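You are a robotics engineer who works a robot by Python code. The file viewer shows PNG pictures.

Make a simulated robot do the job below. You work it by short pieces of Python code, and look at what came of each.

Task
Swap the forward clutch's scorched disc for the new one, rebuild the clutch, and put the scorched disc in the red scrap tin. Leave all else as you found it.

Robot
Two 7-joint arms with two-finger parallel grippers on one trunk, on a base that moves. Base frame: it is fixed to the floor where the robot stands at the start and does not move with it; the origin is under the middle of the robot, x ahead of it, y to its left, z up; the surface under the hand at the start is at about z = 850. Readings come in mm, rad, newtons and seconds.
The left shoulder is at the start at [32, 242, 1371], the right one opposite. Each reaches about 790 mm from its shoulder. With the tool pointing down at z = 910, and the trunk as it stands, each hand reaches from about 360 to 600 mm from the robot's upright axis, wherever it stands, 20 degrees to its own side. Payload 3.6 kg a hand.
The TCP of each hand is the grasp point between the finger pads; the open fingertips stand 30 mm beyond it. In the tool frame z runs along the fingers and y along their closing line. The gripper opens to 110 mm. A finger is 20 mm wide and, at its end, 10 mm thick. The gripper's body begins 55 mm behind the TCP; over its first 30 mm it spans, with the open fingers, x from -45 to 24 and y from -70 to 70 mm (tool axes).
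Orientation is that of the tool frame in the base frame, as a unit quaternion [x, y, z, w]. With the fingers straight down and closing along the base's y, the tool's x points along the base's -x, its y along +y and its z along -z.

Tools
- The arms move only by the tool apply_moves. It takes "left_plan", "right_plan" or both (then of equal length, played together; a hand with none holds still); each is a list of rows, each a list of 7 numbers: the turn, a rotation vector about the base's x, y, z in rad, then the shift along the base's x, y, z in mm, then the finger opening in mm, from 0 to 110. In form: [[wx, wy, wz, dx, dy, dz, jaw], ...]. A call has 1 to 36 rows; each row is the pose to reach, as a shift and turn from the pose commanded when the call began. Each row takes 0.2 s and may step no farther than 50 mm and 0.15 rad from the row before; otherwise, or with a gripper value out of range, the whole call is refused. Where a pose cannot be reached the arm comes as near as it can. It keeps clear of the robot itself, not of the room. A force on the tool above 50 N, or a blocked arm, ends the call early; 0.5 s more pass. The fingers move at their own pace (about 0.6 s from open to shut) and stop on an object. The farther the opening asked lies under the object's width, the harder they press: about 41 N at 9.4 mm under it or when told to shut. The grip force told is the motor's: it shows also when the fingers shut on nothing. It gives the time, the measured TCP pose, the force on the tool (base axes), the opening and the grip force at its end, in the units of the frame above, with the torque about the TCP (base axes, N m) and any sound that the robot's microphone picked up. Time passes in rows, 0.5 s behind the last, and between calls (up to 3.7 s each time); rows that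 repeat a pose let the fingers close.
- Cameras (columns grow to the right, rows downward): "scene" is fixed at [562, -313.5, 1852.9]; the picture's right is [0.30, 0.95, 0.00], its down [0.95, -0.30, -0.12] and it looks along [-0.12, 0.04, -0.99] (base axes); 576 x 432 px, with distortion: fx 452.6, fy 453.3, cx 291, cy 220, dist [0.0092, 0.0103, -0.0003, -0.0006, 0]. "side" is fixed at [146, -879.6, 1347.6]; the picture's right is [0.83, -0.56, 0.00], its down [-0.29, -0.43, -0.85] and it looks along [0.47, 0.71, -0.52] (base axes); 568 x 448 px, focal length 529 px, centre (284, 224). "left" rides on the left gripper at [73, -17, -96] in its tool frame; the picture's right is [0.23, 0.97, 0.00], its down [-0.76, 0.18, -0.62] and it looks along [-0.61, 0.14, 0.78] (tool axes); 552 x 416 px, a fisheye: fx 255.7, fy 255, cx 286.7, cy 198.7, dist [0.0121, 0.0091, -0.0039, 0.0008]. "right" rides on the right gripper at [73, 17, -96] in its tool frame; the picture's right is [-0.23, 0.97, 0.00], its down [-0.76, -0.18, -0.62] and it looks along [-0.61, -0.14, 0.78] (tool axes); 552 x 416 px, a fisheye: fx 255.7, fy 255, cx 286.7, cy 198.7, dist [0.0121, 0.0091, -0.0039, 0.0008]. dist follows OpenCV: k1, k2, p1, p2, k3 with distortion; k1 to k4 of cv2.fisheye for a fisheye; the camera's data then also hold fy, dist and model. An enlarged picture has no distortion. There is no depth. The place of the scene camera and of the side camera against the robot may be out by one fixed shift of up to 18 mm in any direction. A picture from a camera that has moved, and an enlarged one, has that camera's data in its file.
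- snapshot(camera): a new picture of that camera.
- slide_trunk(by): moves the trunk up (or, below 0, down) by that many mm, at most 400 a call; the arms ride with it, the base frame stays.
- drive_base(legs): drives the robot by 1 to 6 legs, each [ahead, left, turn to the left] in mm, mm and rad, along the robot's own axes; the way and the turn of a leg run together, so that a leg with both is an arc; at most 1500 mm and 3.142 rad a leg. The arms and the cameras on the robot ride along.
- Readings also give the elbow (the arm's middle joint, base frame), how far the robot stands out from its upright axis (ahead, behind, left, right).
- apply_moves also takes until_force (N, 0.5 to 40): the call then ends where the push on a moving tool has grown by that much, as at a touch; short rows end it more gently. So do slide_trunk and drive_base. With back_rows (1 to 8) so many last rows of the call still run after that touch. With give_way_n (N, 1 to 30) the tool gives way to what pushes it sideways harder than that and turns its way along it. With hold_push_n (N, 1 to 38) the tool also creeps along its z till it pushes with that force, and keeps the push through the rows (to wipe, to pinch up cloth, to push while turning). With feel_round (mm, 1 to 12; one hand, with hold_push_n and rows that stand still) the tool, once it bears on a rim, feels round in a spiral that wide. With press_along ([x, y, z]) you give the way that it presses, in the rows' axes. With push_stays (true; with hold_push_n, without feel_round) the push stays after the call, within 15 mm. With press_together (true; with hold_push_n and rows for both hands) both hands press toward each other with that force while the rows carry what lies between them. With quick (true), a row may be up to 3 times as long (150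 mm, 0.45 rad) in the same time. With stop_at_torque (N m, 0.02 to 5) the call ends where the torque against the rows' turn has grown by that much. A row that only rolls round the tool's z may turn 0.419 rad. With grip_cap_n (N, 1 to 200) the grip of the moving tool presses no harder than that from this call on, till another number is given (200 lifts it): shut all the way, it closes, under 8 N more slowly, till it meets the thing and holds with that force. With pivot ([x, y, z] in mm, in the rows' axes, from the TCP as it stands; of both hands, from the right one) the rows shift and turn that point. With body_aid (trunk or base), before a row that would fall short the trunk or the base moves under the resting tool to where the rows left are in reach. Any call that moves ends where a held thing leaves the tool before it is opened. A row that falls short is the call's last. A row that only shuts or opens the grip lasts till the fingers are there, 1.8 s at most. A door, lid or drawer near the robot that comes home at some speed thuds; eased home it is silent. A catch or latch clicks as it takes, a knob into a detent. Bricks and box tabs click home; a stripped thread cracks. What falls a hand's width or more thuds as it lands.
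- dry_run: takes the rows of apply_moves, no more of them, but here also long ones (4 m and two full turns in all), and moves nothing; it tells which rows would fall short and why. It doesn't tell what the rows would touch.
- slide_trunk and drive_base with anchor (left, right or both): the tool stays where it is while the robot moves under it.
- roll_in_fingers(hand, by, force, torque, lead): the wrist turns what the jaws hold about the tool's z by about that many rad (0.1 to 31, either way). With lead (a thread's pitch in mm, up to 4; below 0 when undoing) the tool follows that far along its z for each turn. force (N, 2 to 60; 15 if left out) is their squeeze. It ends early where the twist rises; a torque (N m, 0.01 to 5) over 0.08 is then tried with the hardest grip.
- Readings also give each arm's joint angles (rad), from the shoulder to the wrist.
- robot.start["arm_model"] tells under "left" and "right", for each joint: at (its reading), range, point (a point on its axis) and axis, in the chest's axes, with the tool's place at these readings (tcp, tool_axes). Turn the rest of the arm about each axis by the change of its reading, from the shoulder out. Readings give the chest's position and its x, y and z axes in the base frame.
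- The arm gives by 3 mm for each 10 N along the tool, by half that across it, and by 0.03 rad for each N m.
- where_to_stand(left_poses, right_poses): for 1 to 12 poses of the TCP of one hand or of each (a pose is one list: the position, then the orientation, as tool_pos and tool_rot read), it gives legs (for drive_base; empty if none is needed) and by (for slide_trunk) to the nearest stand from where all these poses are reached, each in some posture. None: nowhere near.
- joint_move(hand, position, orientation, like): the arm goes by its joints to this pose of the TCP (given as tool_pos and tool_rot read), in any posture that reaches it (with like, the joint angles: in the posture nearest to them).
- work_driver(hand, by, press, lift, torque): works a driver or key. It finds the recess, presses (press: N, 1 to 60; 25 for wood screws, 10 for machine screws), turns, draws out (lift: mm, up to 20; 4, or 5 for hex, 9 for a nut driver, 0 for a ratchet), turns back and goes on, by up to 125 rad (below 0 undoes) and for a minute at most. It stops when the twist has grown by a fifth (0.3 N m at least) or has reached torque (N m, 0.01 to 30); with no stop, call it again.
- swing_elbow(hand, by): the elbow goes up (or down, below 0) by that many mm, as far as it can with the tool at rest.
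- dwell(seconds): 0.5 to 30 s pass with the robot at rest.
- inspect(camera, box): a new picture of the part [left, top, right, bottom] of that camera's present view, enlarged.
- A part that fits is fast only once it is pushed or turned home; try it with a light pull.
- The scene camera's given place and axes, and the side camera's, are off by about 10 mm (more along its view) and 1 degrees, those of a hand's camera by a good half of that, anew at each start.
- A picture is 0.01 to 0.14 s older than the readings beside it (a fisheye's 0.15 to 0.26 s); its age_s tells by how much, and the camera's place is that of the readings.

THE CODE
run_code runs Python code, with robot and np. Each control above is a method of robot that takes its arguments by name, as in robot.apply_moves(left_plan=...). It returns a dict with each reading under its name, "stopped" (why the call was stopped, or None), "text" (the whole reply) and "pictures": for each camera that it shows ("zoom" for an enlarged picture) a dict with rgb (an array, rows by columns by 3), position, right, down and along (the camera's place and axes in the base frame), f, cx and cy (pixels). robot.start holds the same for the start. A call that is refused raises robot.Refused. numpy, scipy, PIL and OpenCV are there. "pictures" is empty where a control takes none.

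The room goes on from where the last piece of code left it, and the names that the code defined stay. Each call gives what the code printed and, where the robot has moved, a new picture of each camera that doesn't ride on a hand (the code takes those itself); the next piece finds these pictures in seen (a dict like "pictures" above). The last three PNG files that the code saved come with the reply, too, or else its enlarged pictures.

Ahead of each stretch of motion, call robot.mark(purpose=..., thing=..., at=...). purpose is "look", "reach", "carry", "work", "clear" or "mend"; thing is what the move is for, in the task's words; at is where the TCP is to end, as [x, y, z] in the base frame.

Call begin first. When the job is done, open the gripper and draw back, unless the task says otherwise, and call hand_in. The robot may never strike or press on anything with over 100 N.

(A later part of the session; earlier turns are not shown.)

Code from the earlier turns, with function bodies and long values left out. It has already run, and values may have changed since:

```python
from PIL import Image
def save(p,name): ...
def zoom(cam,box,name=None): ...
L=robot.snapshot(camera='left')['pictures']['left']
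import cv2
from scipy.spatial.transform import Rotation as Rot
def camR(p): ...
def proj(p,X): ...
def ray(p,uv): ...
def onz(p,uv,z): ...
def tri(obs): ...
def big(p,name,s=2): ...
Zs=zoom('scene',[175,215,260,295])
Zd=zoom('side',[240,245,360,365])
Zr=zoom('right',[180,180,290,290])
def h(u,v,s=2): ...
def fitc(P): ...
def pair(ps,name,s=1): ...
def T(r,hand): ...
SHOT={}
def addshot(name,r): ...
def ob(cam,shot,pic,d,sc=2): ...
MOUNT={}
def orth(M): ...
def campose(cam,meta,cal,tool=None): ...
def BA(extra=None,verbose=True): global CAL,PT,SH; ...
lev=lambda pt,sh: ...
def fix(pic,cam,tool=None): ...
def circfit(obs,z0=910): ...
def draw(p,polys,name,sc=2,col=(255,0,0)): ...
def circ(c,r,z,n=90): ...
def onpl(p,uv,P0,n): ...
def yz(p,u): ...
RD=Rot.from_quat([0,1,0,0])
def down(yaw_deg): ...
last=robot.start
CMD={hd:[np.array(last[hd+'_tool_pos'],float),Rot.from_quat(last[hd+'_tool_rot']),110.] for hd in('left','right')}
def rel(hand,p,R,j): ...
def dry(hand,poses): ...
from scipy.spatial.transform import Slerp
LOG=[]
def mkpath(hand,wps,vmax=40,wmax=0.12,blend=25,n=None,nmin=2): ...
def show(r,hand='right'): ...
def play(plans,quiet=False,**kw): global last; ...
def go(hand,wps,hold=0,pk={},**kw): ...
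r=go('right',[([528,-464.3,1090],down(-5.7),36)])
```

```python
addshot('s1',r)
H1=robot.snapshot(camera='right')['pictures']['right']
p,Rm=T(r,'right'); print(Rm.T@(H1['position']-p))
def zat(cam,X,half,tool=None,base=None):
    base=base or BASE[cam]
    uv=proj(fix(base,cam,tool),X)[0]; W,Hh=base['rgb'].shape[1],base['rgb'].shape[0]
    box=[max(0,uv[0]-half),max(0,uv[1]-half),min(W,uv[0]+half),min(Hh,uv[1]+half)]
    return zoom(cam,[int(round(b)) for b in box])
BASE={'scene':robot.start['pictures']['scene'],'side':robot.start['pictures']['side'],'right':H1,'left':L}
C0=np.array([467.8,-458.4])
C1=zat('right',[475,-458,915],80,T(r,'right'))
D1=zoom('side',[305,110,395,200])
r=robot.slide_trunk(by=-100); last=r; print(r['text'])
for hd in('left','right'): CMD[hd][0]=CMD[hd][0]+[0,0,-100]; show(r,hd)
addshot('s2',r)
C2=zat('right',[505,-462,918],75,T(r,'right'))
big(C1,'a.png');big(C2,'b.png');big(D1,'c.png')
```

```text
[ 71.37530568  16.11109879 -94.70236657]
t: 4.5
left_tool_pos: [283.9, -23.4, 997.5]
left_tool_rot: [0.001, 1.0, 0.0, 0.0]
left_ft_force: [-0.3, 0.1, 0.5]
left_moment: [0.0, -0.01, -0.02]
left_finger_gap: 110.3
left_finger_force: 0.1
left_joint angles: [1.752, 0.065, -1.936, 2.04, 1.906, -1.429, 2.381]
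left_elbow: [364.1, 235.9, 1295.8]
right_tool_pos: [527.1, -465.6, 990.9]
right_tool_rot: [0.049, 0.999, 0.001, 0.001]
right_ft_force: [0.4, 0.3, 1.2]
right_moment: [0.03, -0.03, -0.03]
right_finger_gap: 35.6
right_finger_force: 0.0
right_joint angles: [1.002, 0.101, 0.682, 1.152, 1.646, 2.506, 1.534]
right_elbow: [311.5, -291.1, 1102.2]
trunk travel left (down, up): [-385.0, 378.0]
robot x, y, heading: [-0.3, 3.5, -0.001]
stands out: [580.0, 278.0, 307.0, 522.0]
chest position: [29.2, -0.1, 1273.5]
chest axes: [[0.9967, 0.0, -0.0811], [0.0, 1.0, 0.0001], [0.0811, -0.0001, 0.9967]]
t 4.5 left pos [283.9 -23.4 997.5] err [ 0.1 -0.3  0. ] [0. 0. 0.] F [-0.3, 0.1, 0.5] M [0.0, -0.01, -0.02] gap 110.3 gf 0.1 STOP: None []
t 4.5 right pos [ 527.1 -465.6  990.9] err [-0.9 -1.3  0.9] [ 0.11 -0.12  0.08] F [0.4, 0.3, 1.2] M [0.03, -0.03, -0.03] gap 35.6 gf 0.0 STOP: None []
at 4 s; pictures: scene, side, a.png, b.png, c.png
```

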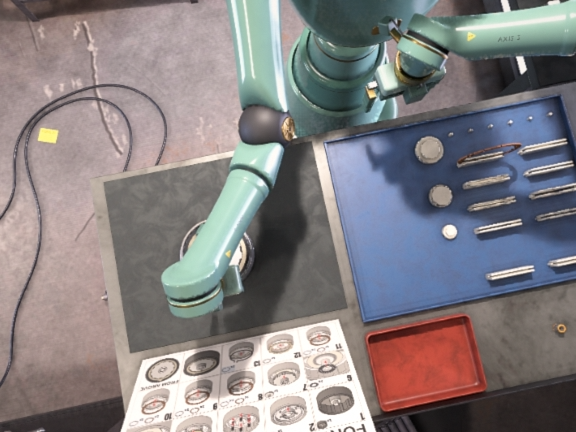

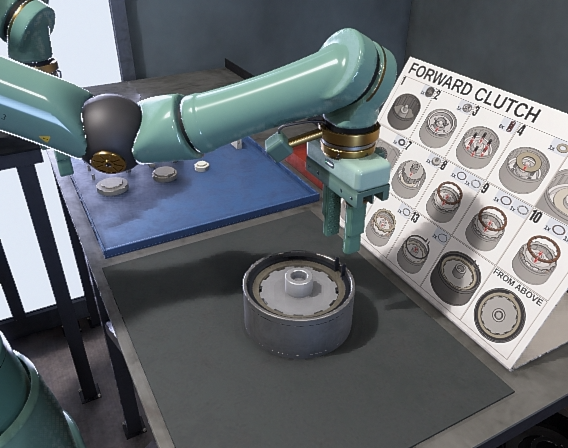

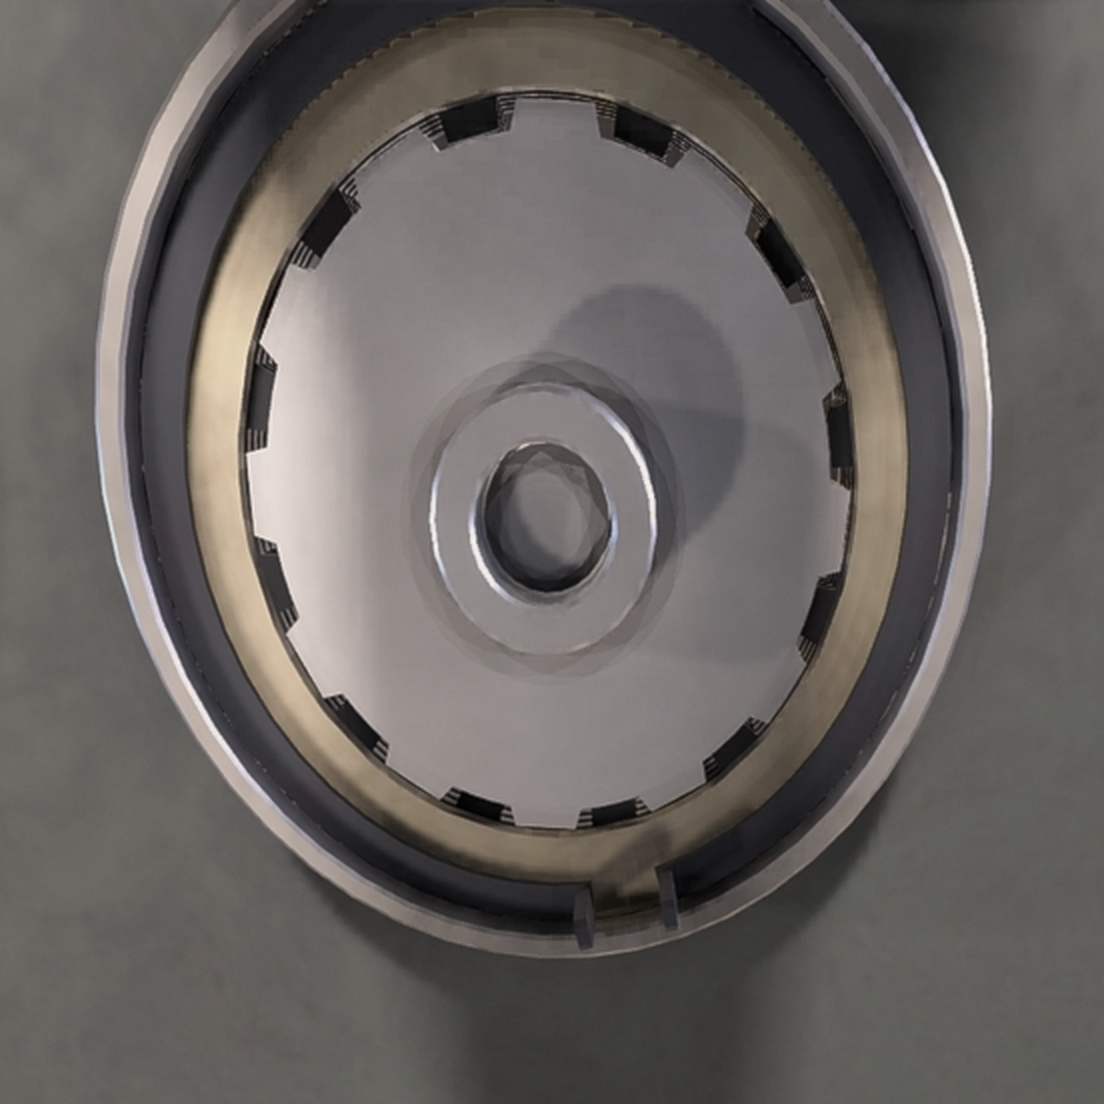

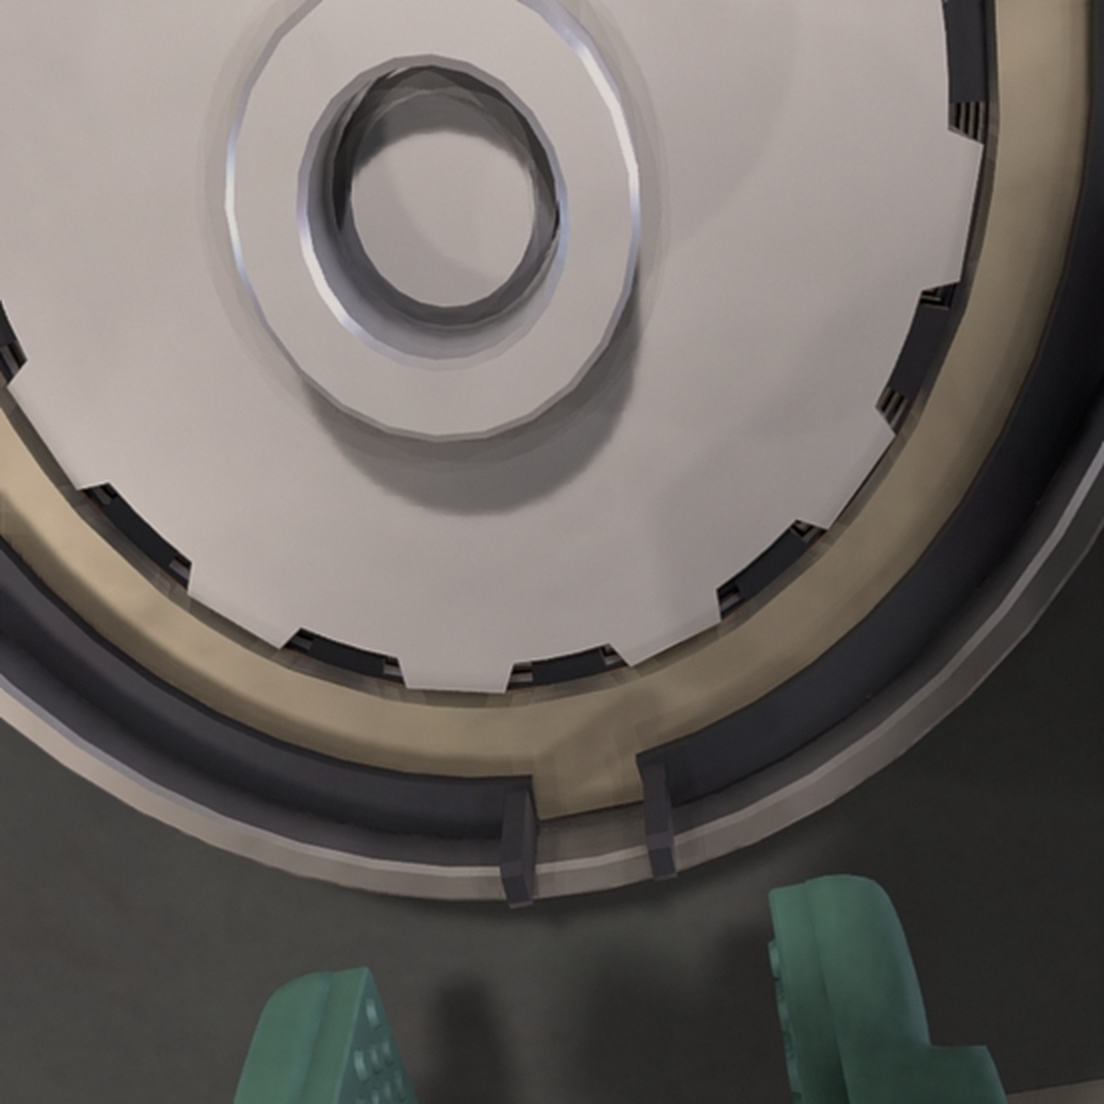

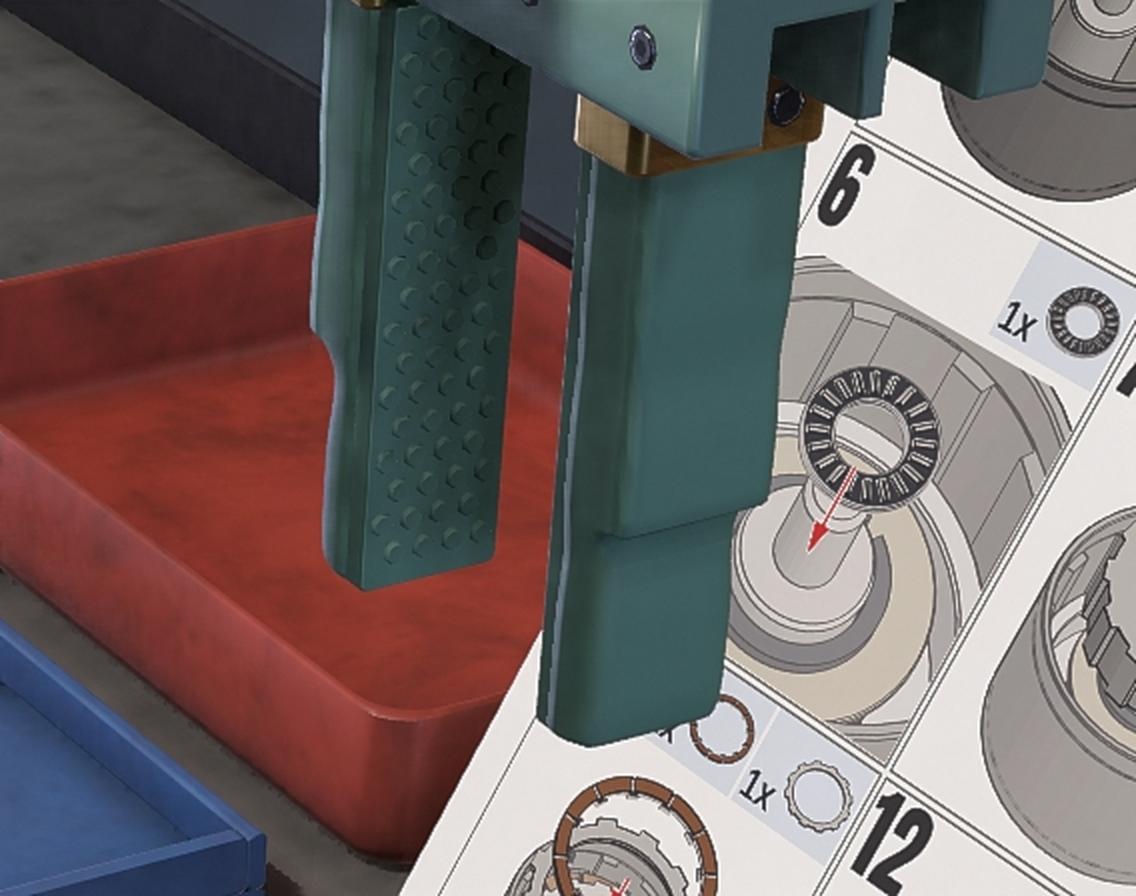

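```python
ob('right','s1',C1,{'boss':(543,521),'earR':(586,940),'earL':(671,923),'n1':(579,828),'n2':(516,826)})
ob('right','s2',C2,{'boss':(433,208),'earR':(519,890),'earL':(663,862),'n1':(506,692),'n2':(406,688),('f','right',1,-17.8):(367,967),('f','right',1,17.8):(769,888)})
ob('scene','s0',Zs,{'n1':(581,696),'n2':(514,694)}); ob('right','s0',Zr,{'n1':(606,765),'n2':(541,762)})
ob('side','s1',D1,{('f','right',1,17.8):(364,591),('f','right',-1,17.8):(495,561)})
D2=zoom('side',[300,190,390,290]); big(D2,'a.png')
BA(lev)
for sn,P in (('s0',Zr),('s1',C1),('s2',C2)):
    p,Rm=SHOT[sn]['right']; print(sn,'cam-derived minus reading',(P['position']-(p+Rm@MOUNT['right'][0])).round(1), np.degrees(Rot.from_matrix(orth(camR(P)).T@MOUNT['right'][1]@Rm.T).as_rotvec()).round(2))
```

```text
scene s0 boss 1.08
scene s0 earR 0.77
side s0 earR 0.89
side s0 earL 1.17
left s0 boss 0.85
right s0 ('f', 'right', -1, 55) 0.81
side s1 ('f', 'right', 1, 17.8) 0.76
cost 40.0 finger [ 9.77 29.87  0.92]
scene [ -4.5 -13.5 -16.1] [-0.18  0.02 -0.36]
side [ -1.1 -11.1   2.4] [ 0.98 -0.64 -0.2 ]
left [-1.8  4.6  6.3] [-0.15  0.19  0.41]
right [6.1 2.2 1.1] [0.06 0.23 1.01]
boss [ 465.4 -458.8  929.9]
earL [ 530.7 -457.2  930.4]
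earR [ 528.8 -473.6  930.4]
mat1 [ 284.  -191.7  850.3]
n1 [ 515.9 -471.4  906.4]
n2 [ 511.6 -482.6  907.1]
p1 [384.6  48.8 864.8]
p2 [489.3  37.4 864.9]
p3 [569.3  28.9 865. ]
pin1 [366.4 107.1 861.3]
pin2 [370.9 152.1 861.3]
('s0', 'left') [ 0.  0. -0.] [-0.07  0.01  0.06]
('s0', 'right') [-0.2 -0.2  0.4] [-0.05 -0.16 -0.08]
('s1', 'right') [-1.  -0.1 -0.2] [ 0.05  0.21 -0.01]
('s2', 'right') [ 1.5  0.4 -0.1] [ 0.02 -0.03  0.02]
s0 cam-derived minus reading [ 1.3  1.4 -0.8] [0. 0. 0.]
s1 cam-derived minus reading [ 1.5 -1.  -1.3] [ 0.18  0.26 -0.1 ]
s2 cam-derived minus reading [ 0.9  0.5 -0.8] [-0.08  0.12 -0.04]
at 4 s; pictures: a.png
```

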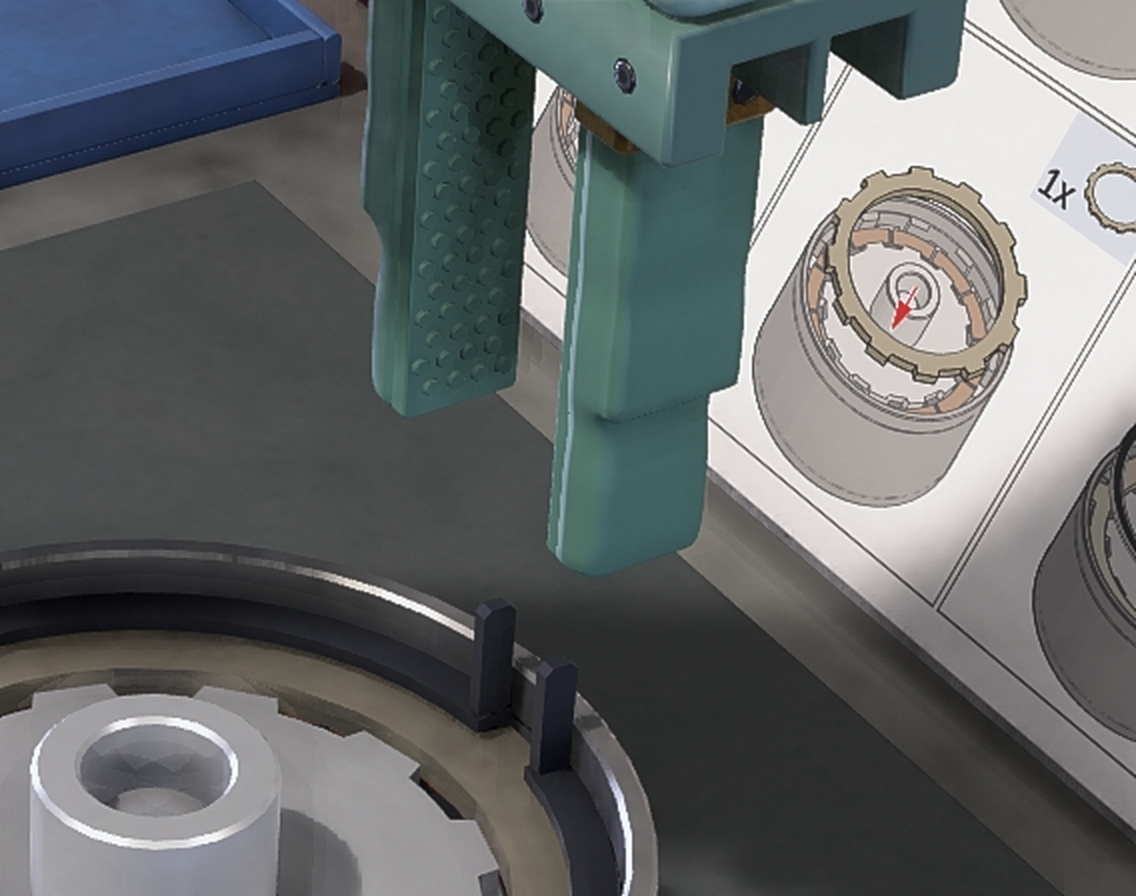

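```python
ob('side','s2',D2,{('f','right',1,17.8):(406,416),('f','right',-1,17.8):(516,387)})
BA(lev); 
keep={k:dict(v) for k,v in SHOT.items()}
MB=np.array([71.7,17.3,-95.1])
def camtool(P,hand='right'):
    Rm=orth(camR(P)).T@MOUNT[hand][1]; return P['position']-Rm@(MB if hand=='right' else np.array([72.3,-17.6,-94.5])),Rm
for sn,P in (('s0',Zr),('s1',C1),('s2',C2)):
    SHOT[sn]['right']=camtool(P); print(sn,SHOT[sn]['right'][0].round(1),np.degrees((Rot.from_matrix(SHOT[sn]['right'][1])*RD.inv()).as_rotvec()).round(2))
BA(lev)
r1=robot.inspect(camera='right',box=[200,50,350,200])['pictures']['zoom']; print(r1['position'],C2['position'])
```

```text
scene s0 boss 1.08
scene s0 earR 0.81
side s0 earR 0.73
side s0 earL 1.01
left s0 boss 0.83
right s0 ('f', 'right', -1, 55) 0.87
side s1 ('f', 'right', 1, 17.8) 0.85
cost 41.3 finger [ 9.75 29.87  0.9 ]
scene [ -4.9 -13.5 -15.8] [-0.15  0.01 -0.36]
side [ -1.4 -11.7   2.6] [ 0.98 -0.64 -0.2 ]
left [-1.8  4.6  6.4] [-0.15  0.18  0.4 ]
right [6.  2.2 1.2] [0.05 0.22 0.99]
boss [ 465.5 -458.8  929.7]
earL [ 530.8 -457.3  930.1]
earR [ 528.9 -473.6  930.1]
mat1 [ 284.  -191.7  850.1]
n1 [ 516.  -471.4  906.1]
n2 [ 511.7 -482.7  906.8]
p1 [384.6  49.  864.7]
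p2 [489.4  37.6 864.7]
p3 [569.5  29.1 864.8]
pin1 [366.4 107.2 861.2]
pin2 [371.  152.3 861.2]
('s0', 'left') [ 0.  0. -0.] [-0.07  0.01  0.06]
('s0', 'right') [-0.2 -0.2  0.3] [-0.06 -0.17 -0.08]
('s1', 'right') [-0.8 -0.2 -0.3] [ 0.06  0.24 -0.01]
('s2', 'right') [1.4 0.5 0. ] [ 0.01 -0.04  0.02]
s0 [ 259.  -319.  1086.4] [0. 0. 0.]
s1 [ 527.1 -464.7 1088.9] [ 0.28  0.15 -5.6 ]
s2 [ 526.4 -465.4  990.9] [ 0.03  0.01 -5.65]
scene s0 boss 1.01
scene s0 earR 0.8
side s0 boss 0.76
side s0 earL 0.93
left s0 boss 0.84
right s0 ('f', 'right', -1, 55) 0.93
cost 39.6 finger [ 9.74 29.87  0.89]
scene [ -4.3 -12.2 -15.9] [-0.19  0.09 -0.44]
side [ -2.  -11.8   2.9] [ 1.01 -0.66 -0.32]
left [-1.9  4.6  6.4] [-0.18  0.18  0.34]
right [5.9 2.3 1.2] [0.04 0.27 0.95]
boss [ 465.  -458.7  929.3]
earL [ 530.2 -457.3  929.7]
earR [ 528.4 -473.6  929.7]
mat1 [ 283.8 -191.4  850.3]
n1 [ 515.3 -471.3  905.8]
n2 [ 511.  -482.6  906.5]
p1 [384.6  49.  864.8]
p2 [489.3  37.4 864.8]
p3 [569.3  28.8 864.8]
pin1 [366.5 107.2 861.3]
pin2 [371.2 152.2 861.3]
('s0', 'left') [ 0.1  0.  -0.1] [-0.05  0.01  0.04]
('s0', 'right') [-0.5 -0.6  0.3] [-0.06 -0.11 -0.12]
('s1', 'right') [-0.7  0.3  0.1] [ 0.06  0.15 -0.  ]
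('s2', 'right') [ 1.6  0.4 -0.3] [ 0.02 -0.04  0.02]
[ 456.8 -441.2 1086. ] [ 456.8 -441.2 1086. ]
at 4 s; pictures: 056_zoom.png
```

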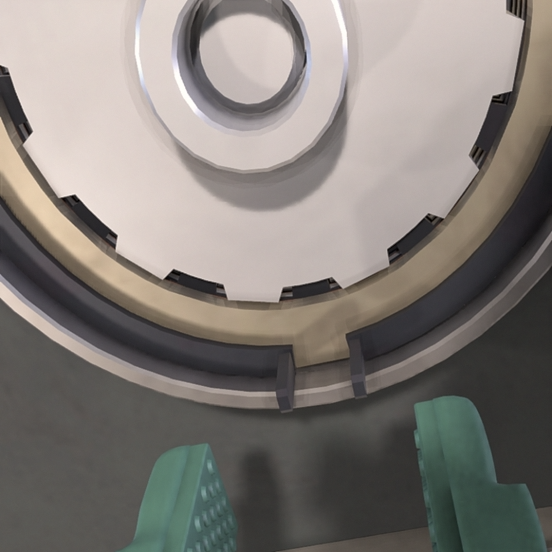

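```python
r=go('right',[([529.3,-465.0,950.5],down(-5.9),32)],pk=dict(vmax=20),until_force=6)
E0=zat('right',[515,-463,918],85,T(r,'right')); big(E0,'a.png',1)
if not r['stopped']:
    robot.mark(purpose='work',thing="snap ring's ears",at=[529.3,-465,950.5])
    p,R,_=CMD['right']
    r=play({'right':[(p,R,j) for j in (22,17,12,7,0,0)]})
    E1=zat('right',[490,-460,915],130,T(r,'right')); big(E1,'b.png')
    E2=zoom('side',[240,225,370,345]); big(E2,'c.png')
```

```text
t 7.2 right pos [ 529.7 -464.9  950.1] err [ 0.4  0.1 -0.4] [ 0.23  0.1  -0.06] F [-0.1, 0.2, 0.2] M [0.01, 0.02, -0.03] gap 32.2 gf 0.0 STOP: None []
t 8.9 right pos [ 528.9 -465.3  951. ] err [-0.4 -0.3  0.5] [ 0.11 -0.01 -0.06] F [-2.1, 0.3, 1.1] M [0.0, -0.02, 0.0] gap 17.8 gf 40.9 STOP: None []
at 9 s; pictures: scene, side, a.png, b.png, c.png
```

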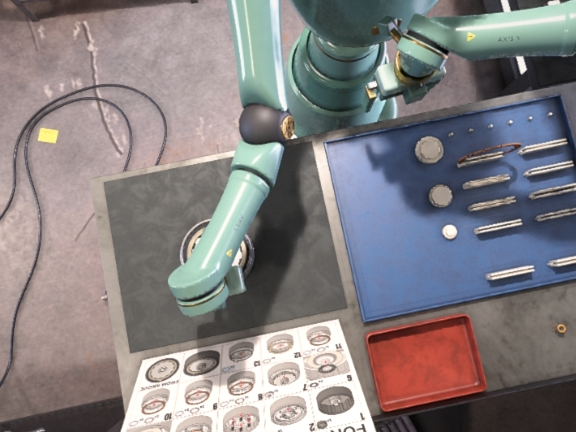

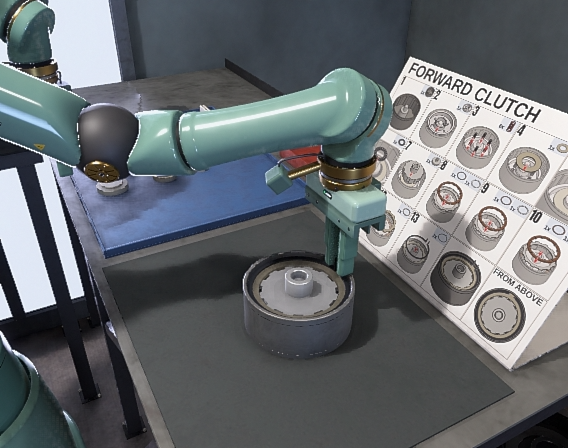

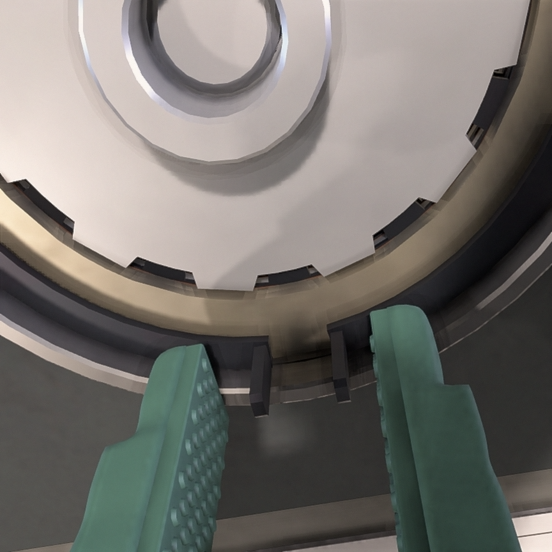

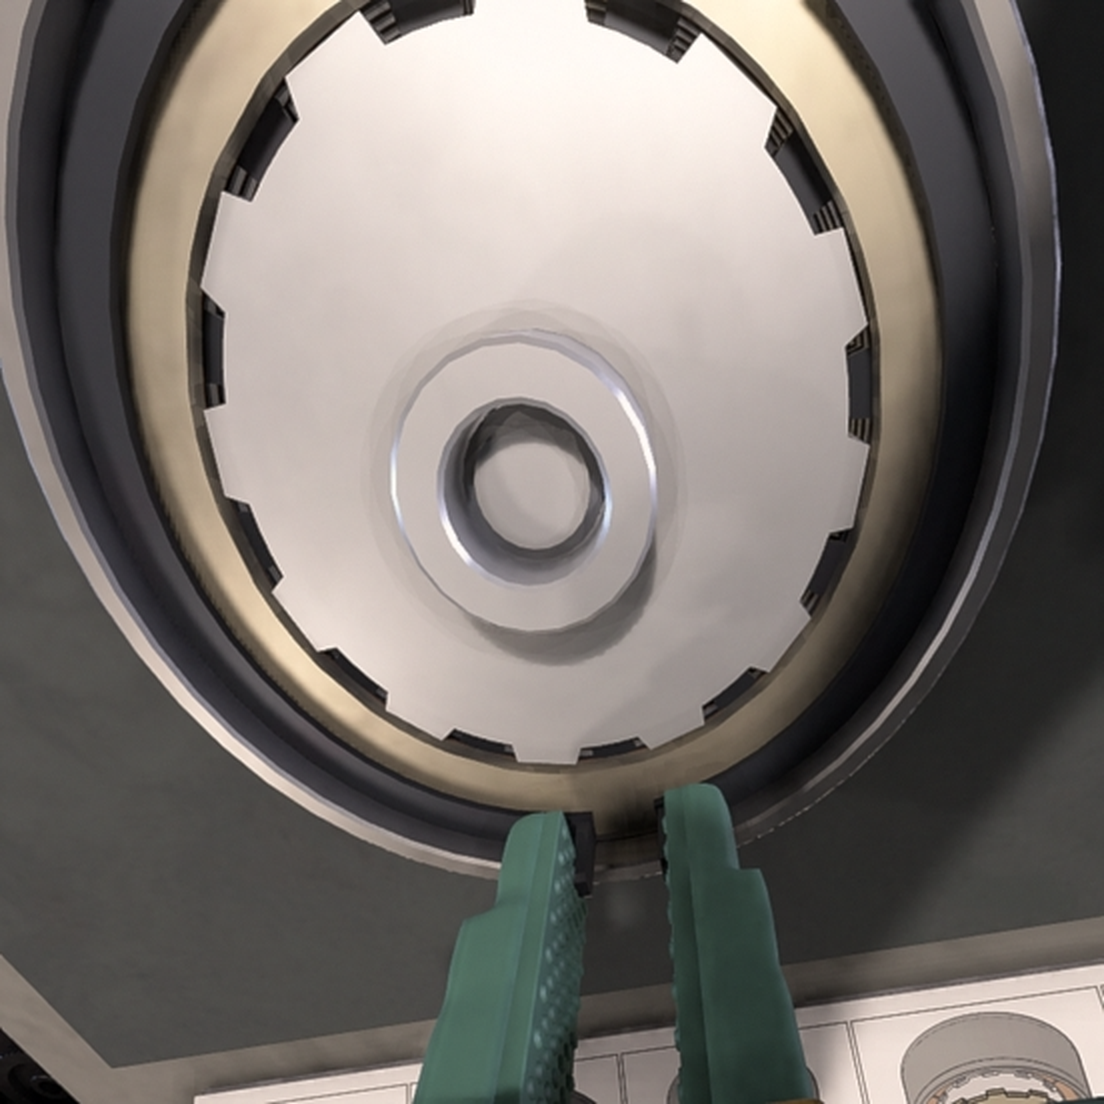

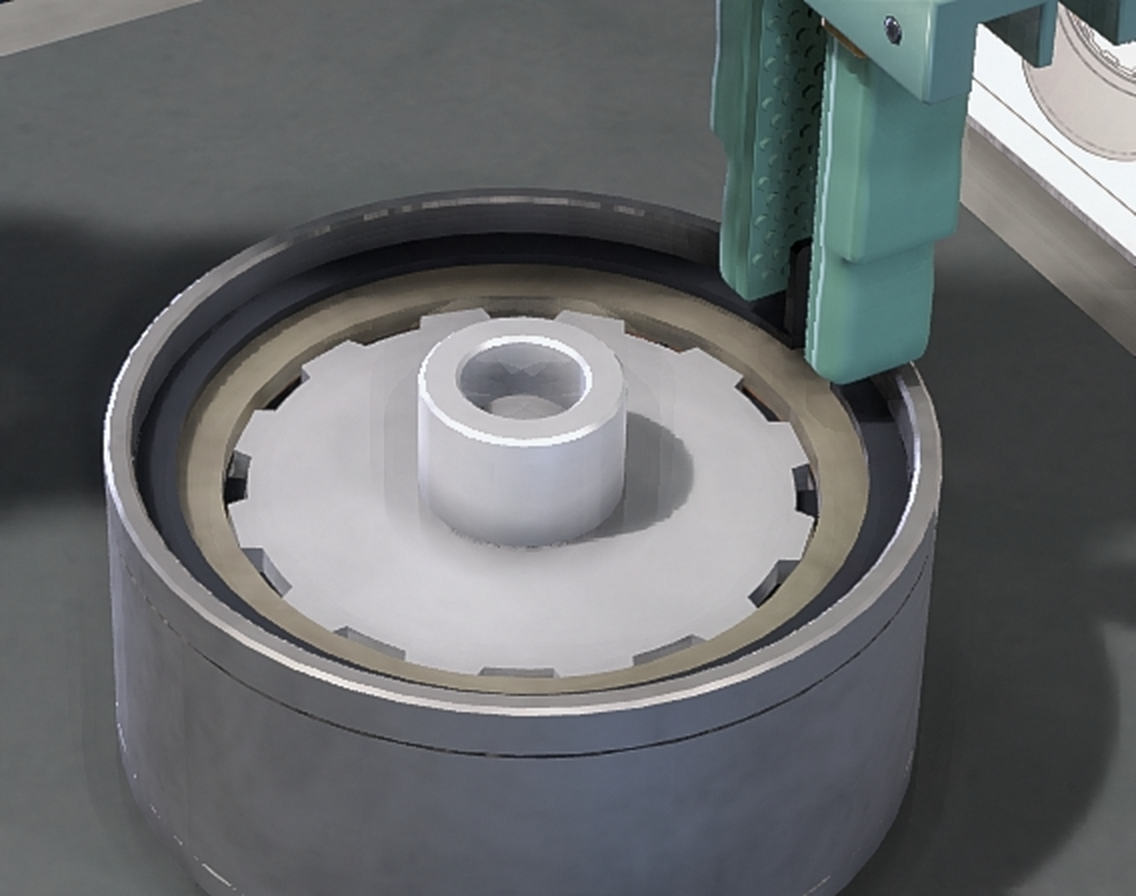

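```python
Zd2=zoom('side',[240,245,360,365])
a=Zd['rgb'].astype(int);b=Zd2['rgb'].astype(int)
pair([Zd,Zd2],'a.png',1)
tl=camtool(E1)
E3=zoom('right',[150,0,410,120]);
print(E3['rgb'].shape,E3['f'])
def ortho(pic,c,z,half=80,res=0.15,yaw=0):
    g=np.arange(-half,half,res); U,V=np.meshgrid(g,g)  # right=+y, down=+x
    X=np.c_[c[0]+V.ravel(),c[1]+U.ravel(),np.full(U.size,z)]
    uv=proj(pic,X).astype(np.float32).reshape(len(g),len(g),2)
    return cv2.remap(pic['rgb'],uv[...,0],uv[...,1],cv2.INTER_CUBIC)
def mosaic(pics,c,z,half=80,res=0.15):
    out=None
    for p in pics:
        o=ortho(p,c,z,half,res); m=ortho(dict(p,rgb=np.full_like(p['rgb'],255)),c,z,half,res)[...,0]>=255
        if out is None: out=o
        else: out[m]=o[m]
    return out
def rings(im,rs,half=80,res=0.15,off=(0,0),col=(0,255,0)):
    im=im.copy()
    for r_ in rs:
        for a in np.radians(np.arange(0,360,3)): cv2.circle(im,(int(round((half+off[1]+r_*np.sin(a))/res)),int(round((half+off[0]+r_*np.cos(a))/res))),1,col,-1)
    return im
C0=np.array([465.6,-458.8])
full=robot.snapshot(camera='right')['pictures']['right']
im=mosaic([fix(p,'right',tl) for p in (full,E3,E1)],C0,910)
Image.fromarray(rings(im,[60.2])).save('b.png')
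im=mosaic([fix(p,'right',camtool(C1)) for p in (H1,C1)],C0,910)
Image.fromarray(rings(im,[60.2])).save('c.png')
```

```text
(552, 552, 3) 386.8
at 9 s; pictures: a.png, b.png, c.png
```

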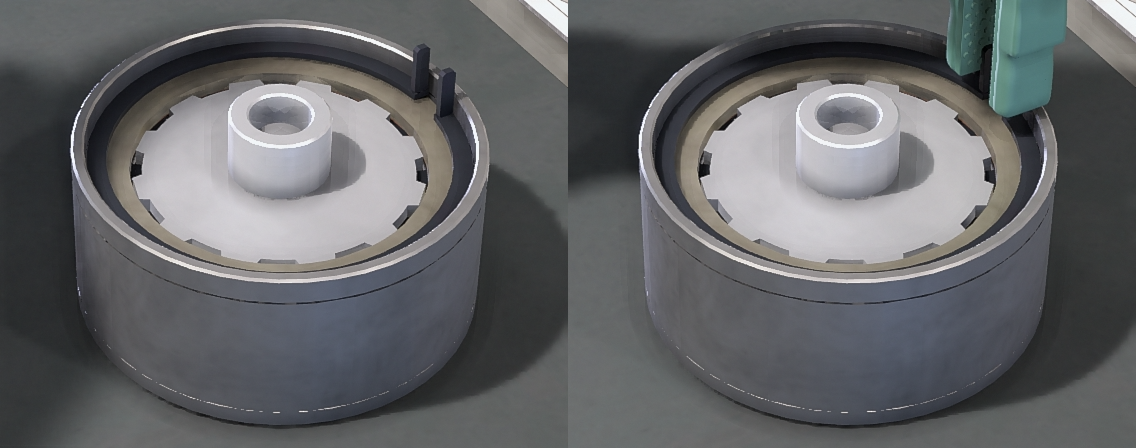

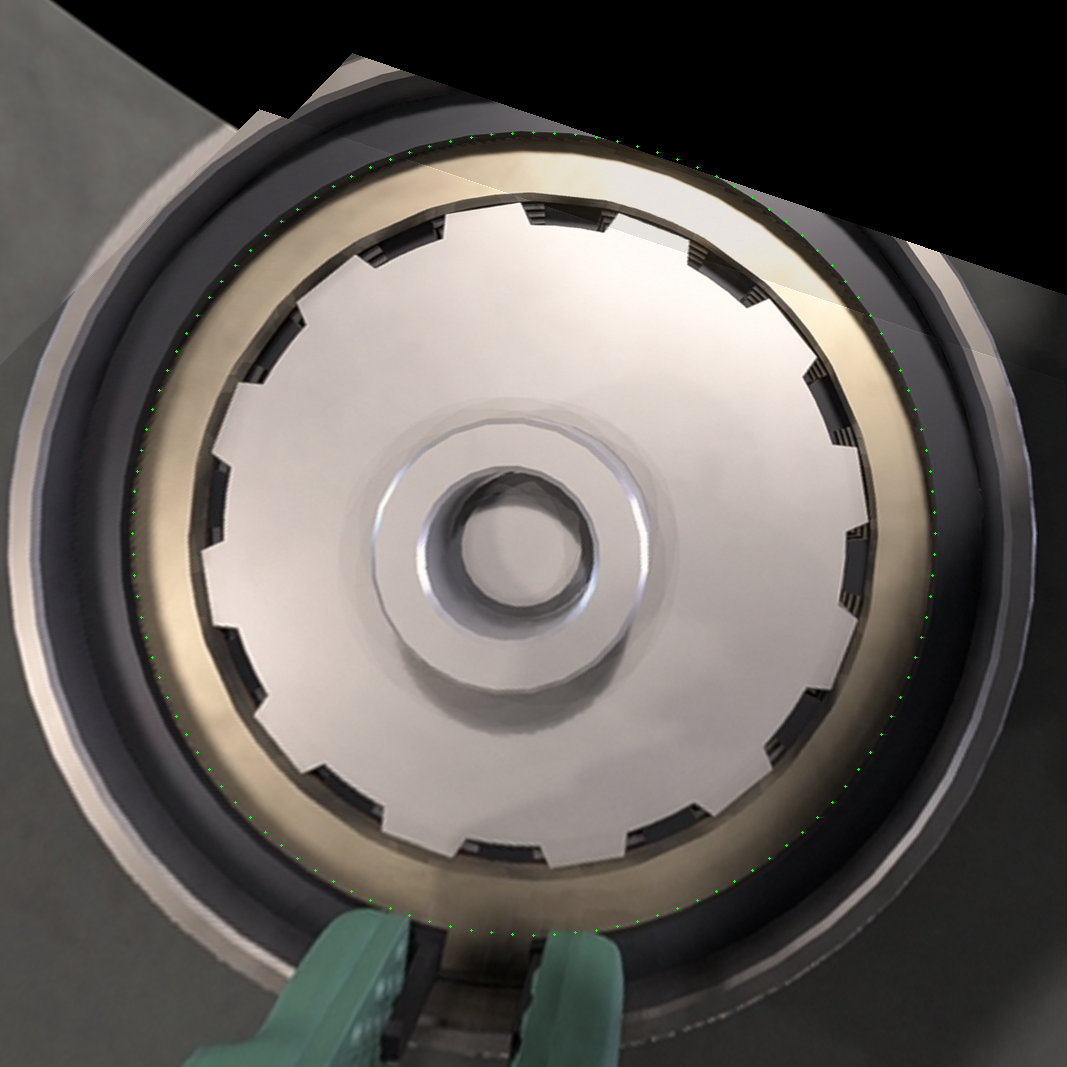

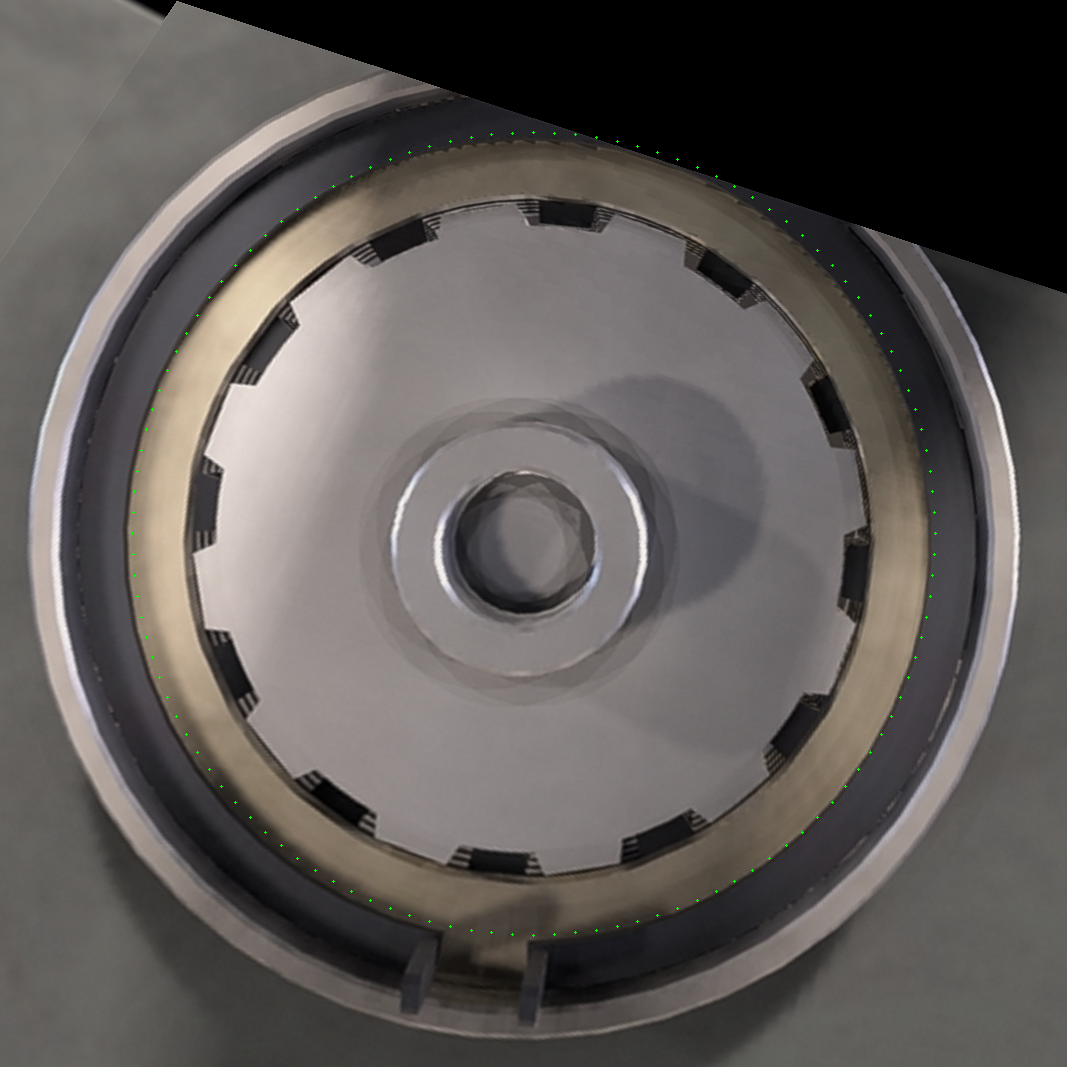

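```python
def gam(p,g=0.5): return dict(p,rgb=(255*(p['rgb']/255.)**g).astype(np.uint8))
d=np.clip(128+2*(gam(Zd2)['rgb'].astype(int)-gam(Zd)['rgb'].astype(int)),0,255).astype(np.uint8)
pair([gam(Zd),gam(Zd2)],'a.png',1.5)
G1=zoom('right',[100,30,200,130]);G2=zoom('right',[340,20,440,120]);G3=zoom('right',[240,110,340,210])
pair([gam(G1),gam(G2)],'b.png',1.3); big(gam(G3),'c.png')
```

```text
at 9 s; pictures: a.png, b.png, c.png
```

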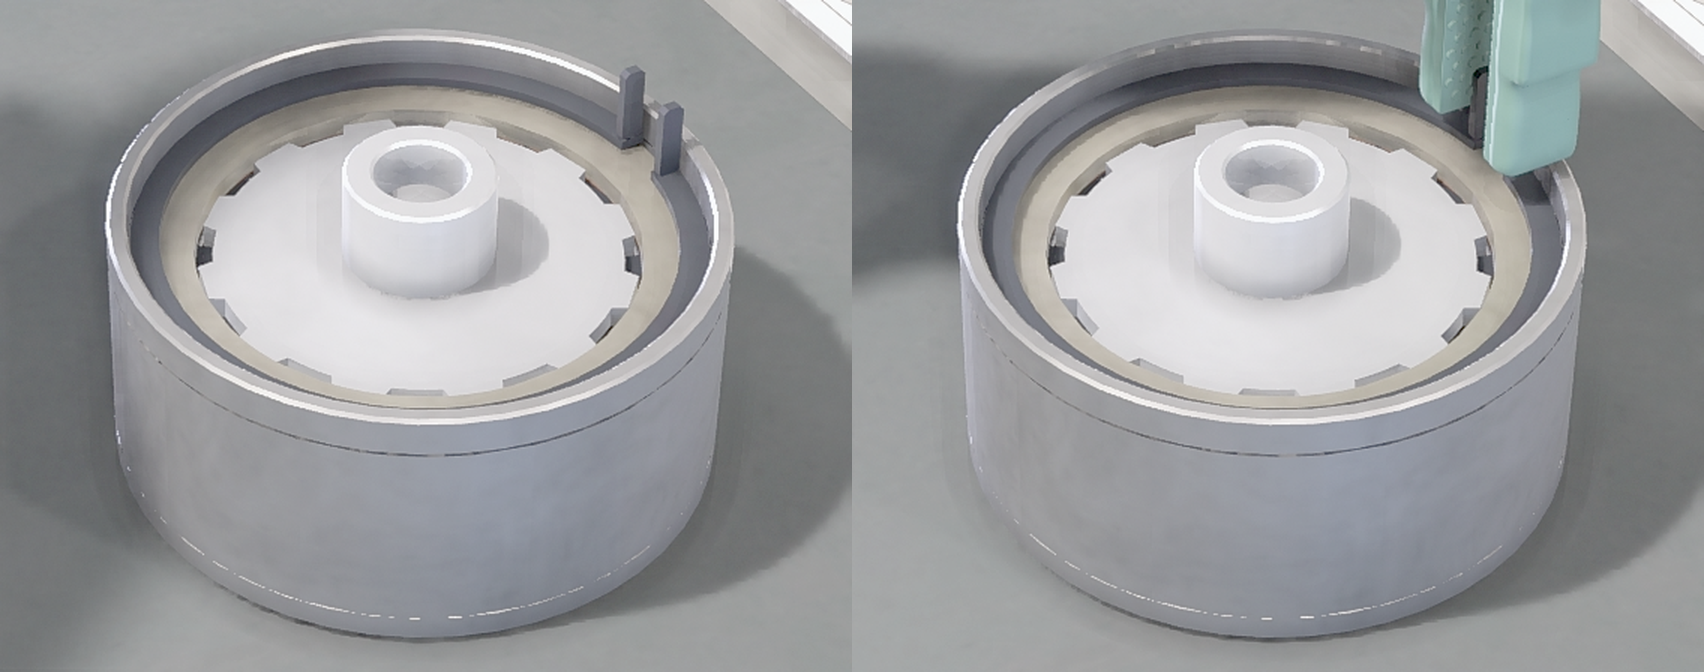

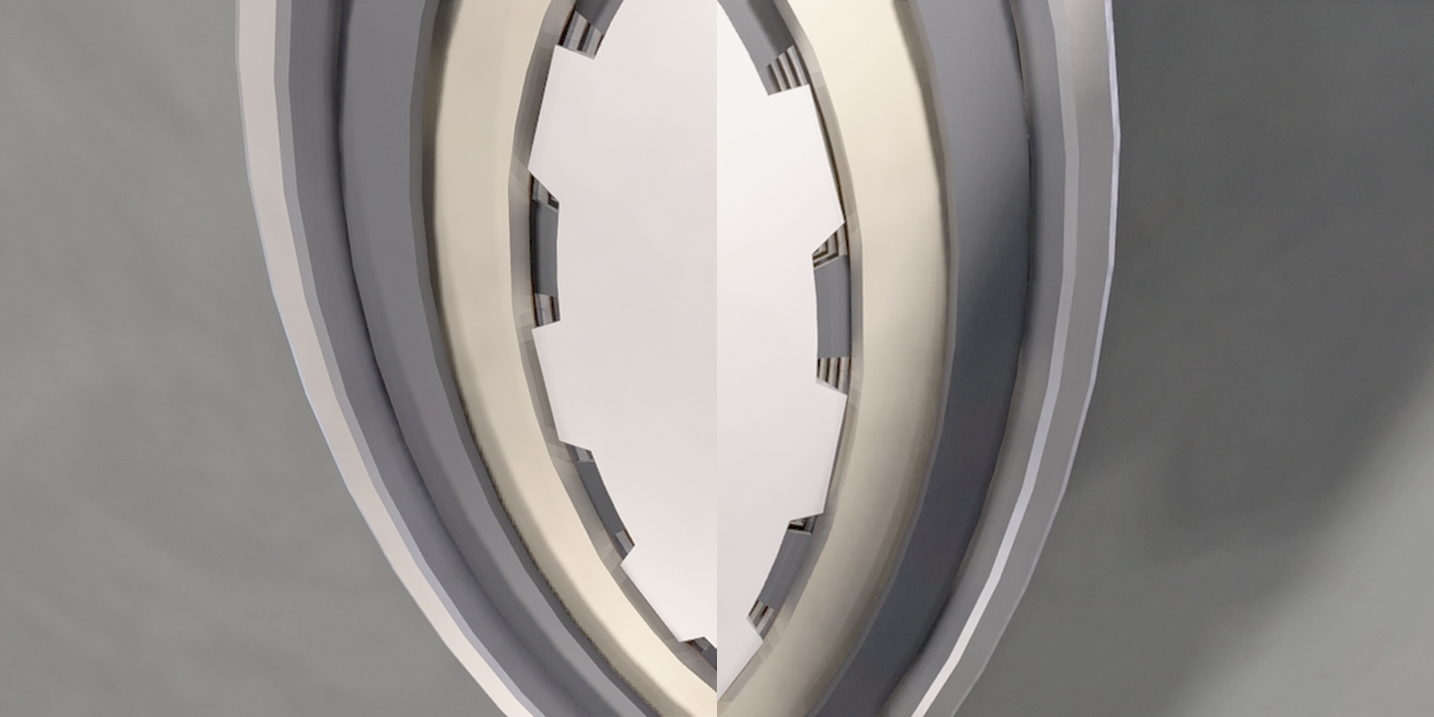

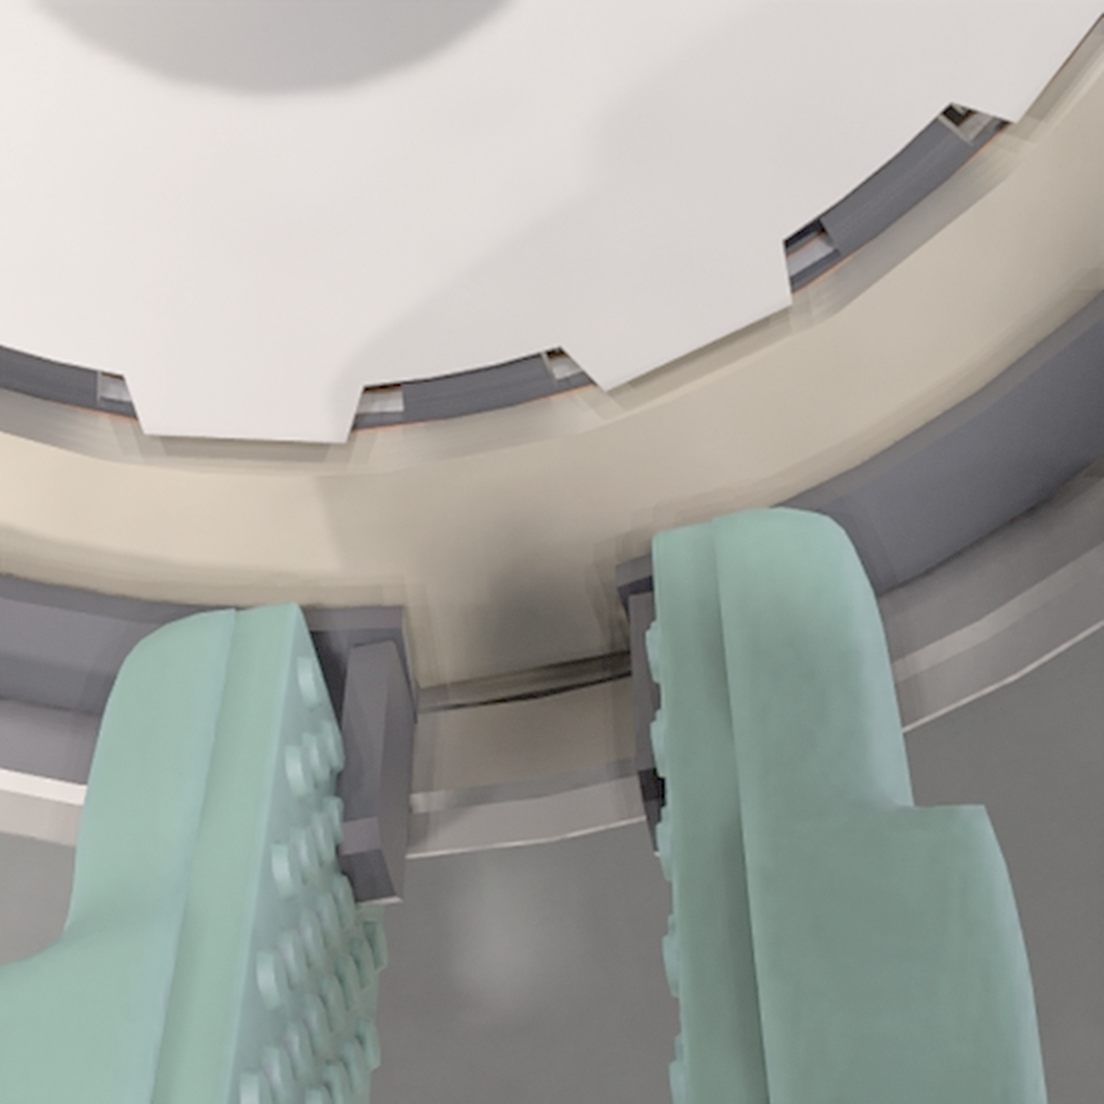

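```python
robot.mark(purpose='work',thing="snap ring",at=[529,-465,975])
p,R,_=CMD['right']
r=play({'right':[(p+[-0.2,0,dz],R,0) for dz in (2,4,7,10,14,18,23)]},until_force=6)
Z3=zoom('side',[235,215,375,355]); big(gam(Z3,0.7),'a.png')
E4=zat('right',[490,-460,930],130,T(r,'right')); big(gam(E4,0.7),'b.png')
```

```text
t 10.0 right pos [ 529.3 -465.6  951.1] err [0. 0. 0.] [ 0.  0. -0.] F [0.8, 0.6, -0.6] M [-0.01, -0.02, -0.05] gap 17.8 gf 41.3 STOP: stopped in row 3 (right hand): the force on the tool changed by as much as was asked; the commanded pose now lies on the row's line, as far along as the tool got [('heard', 'pop')]
at 10 s; pictures: scene, side, a.png, b.png
```

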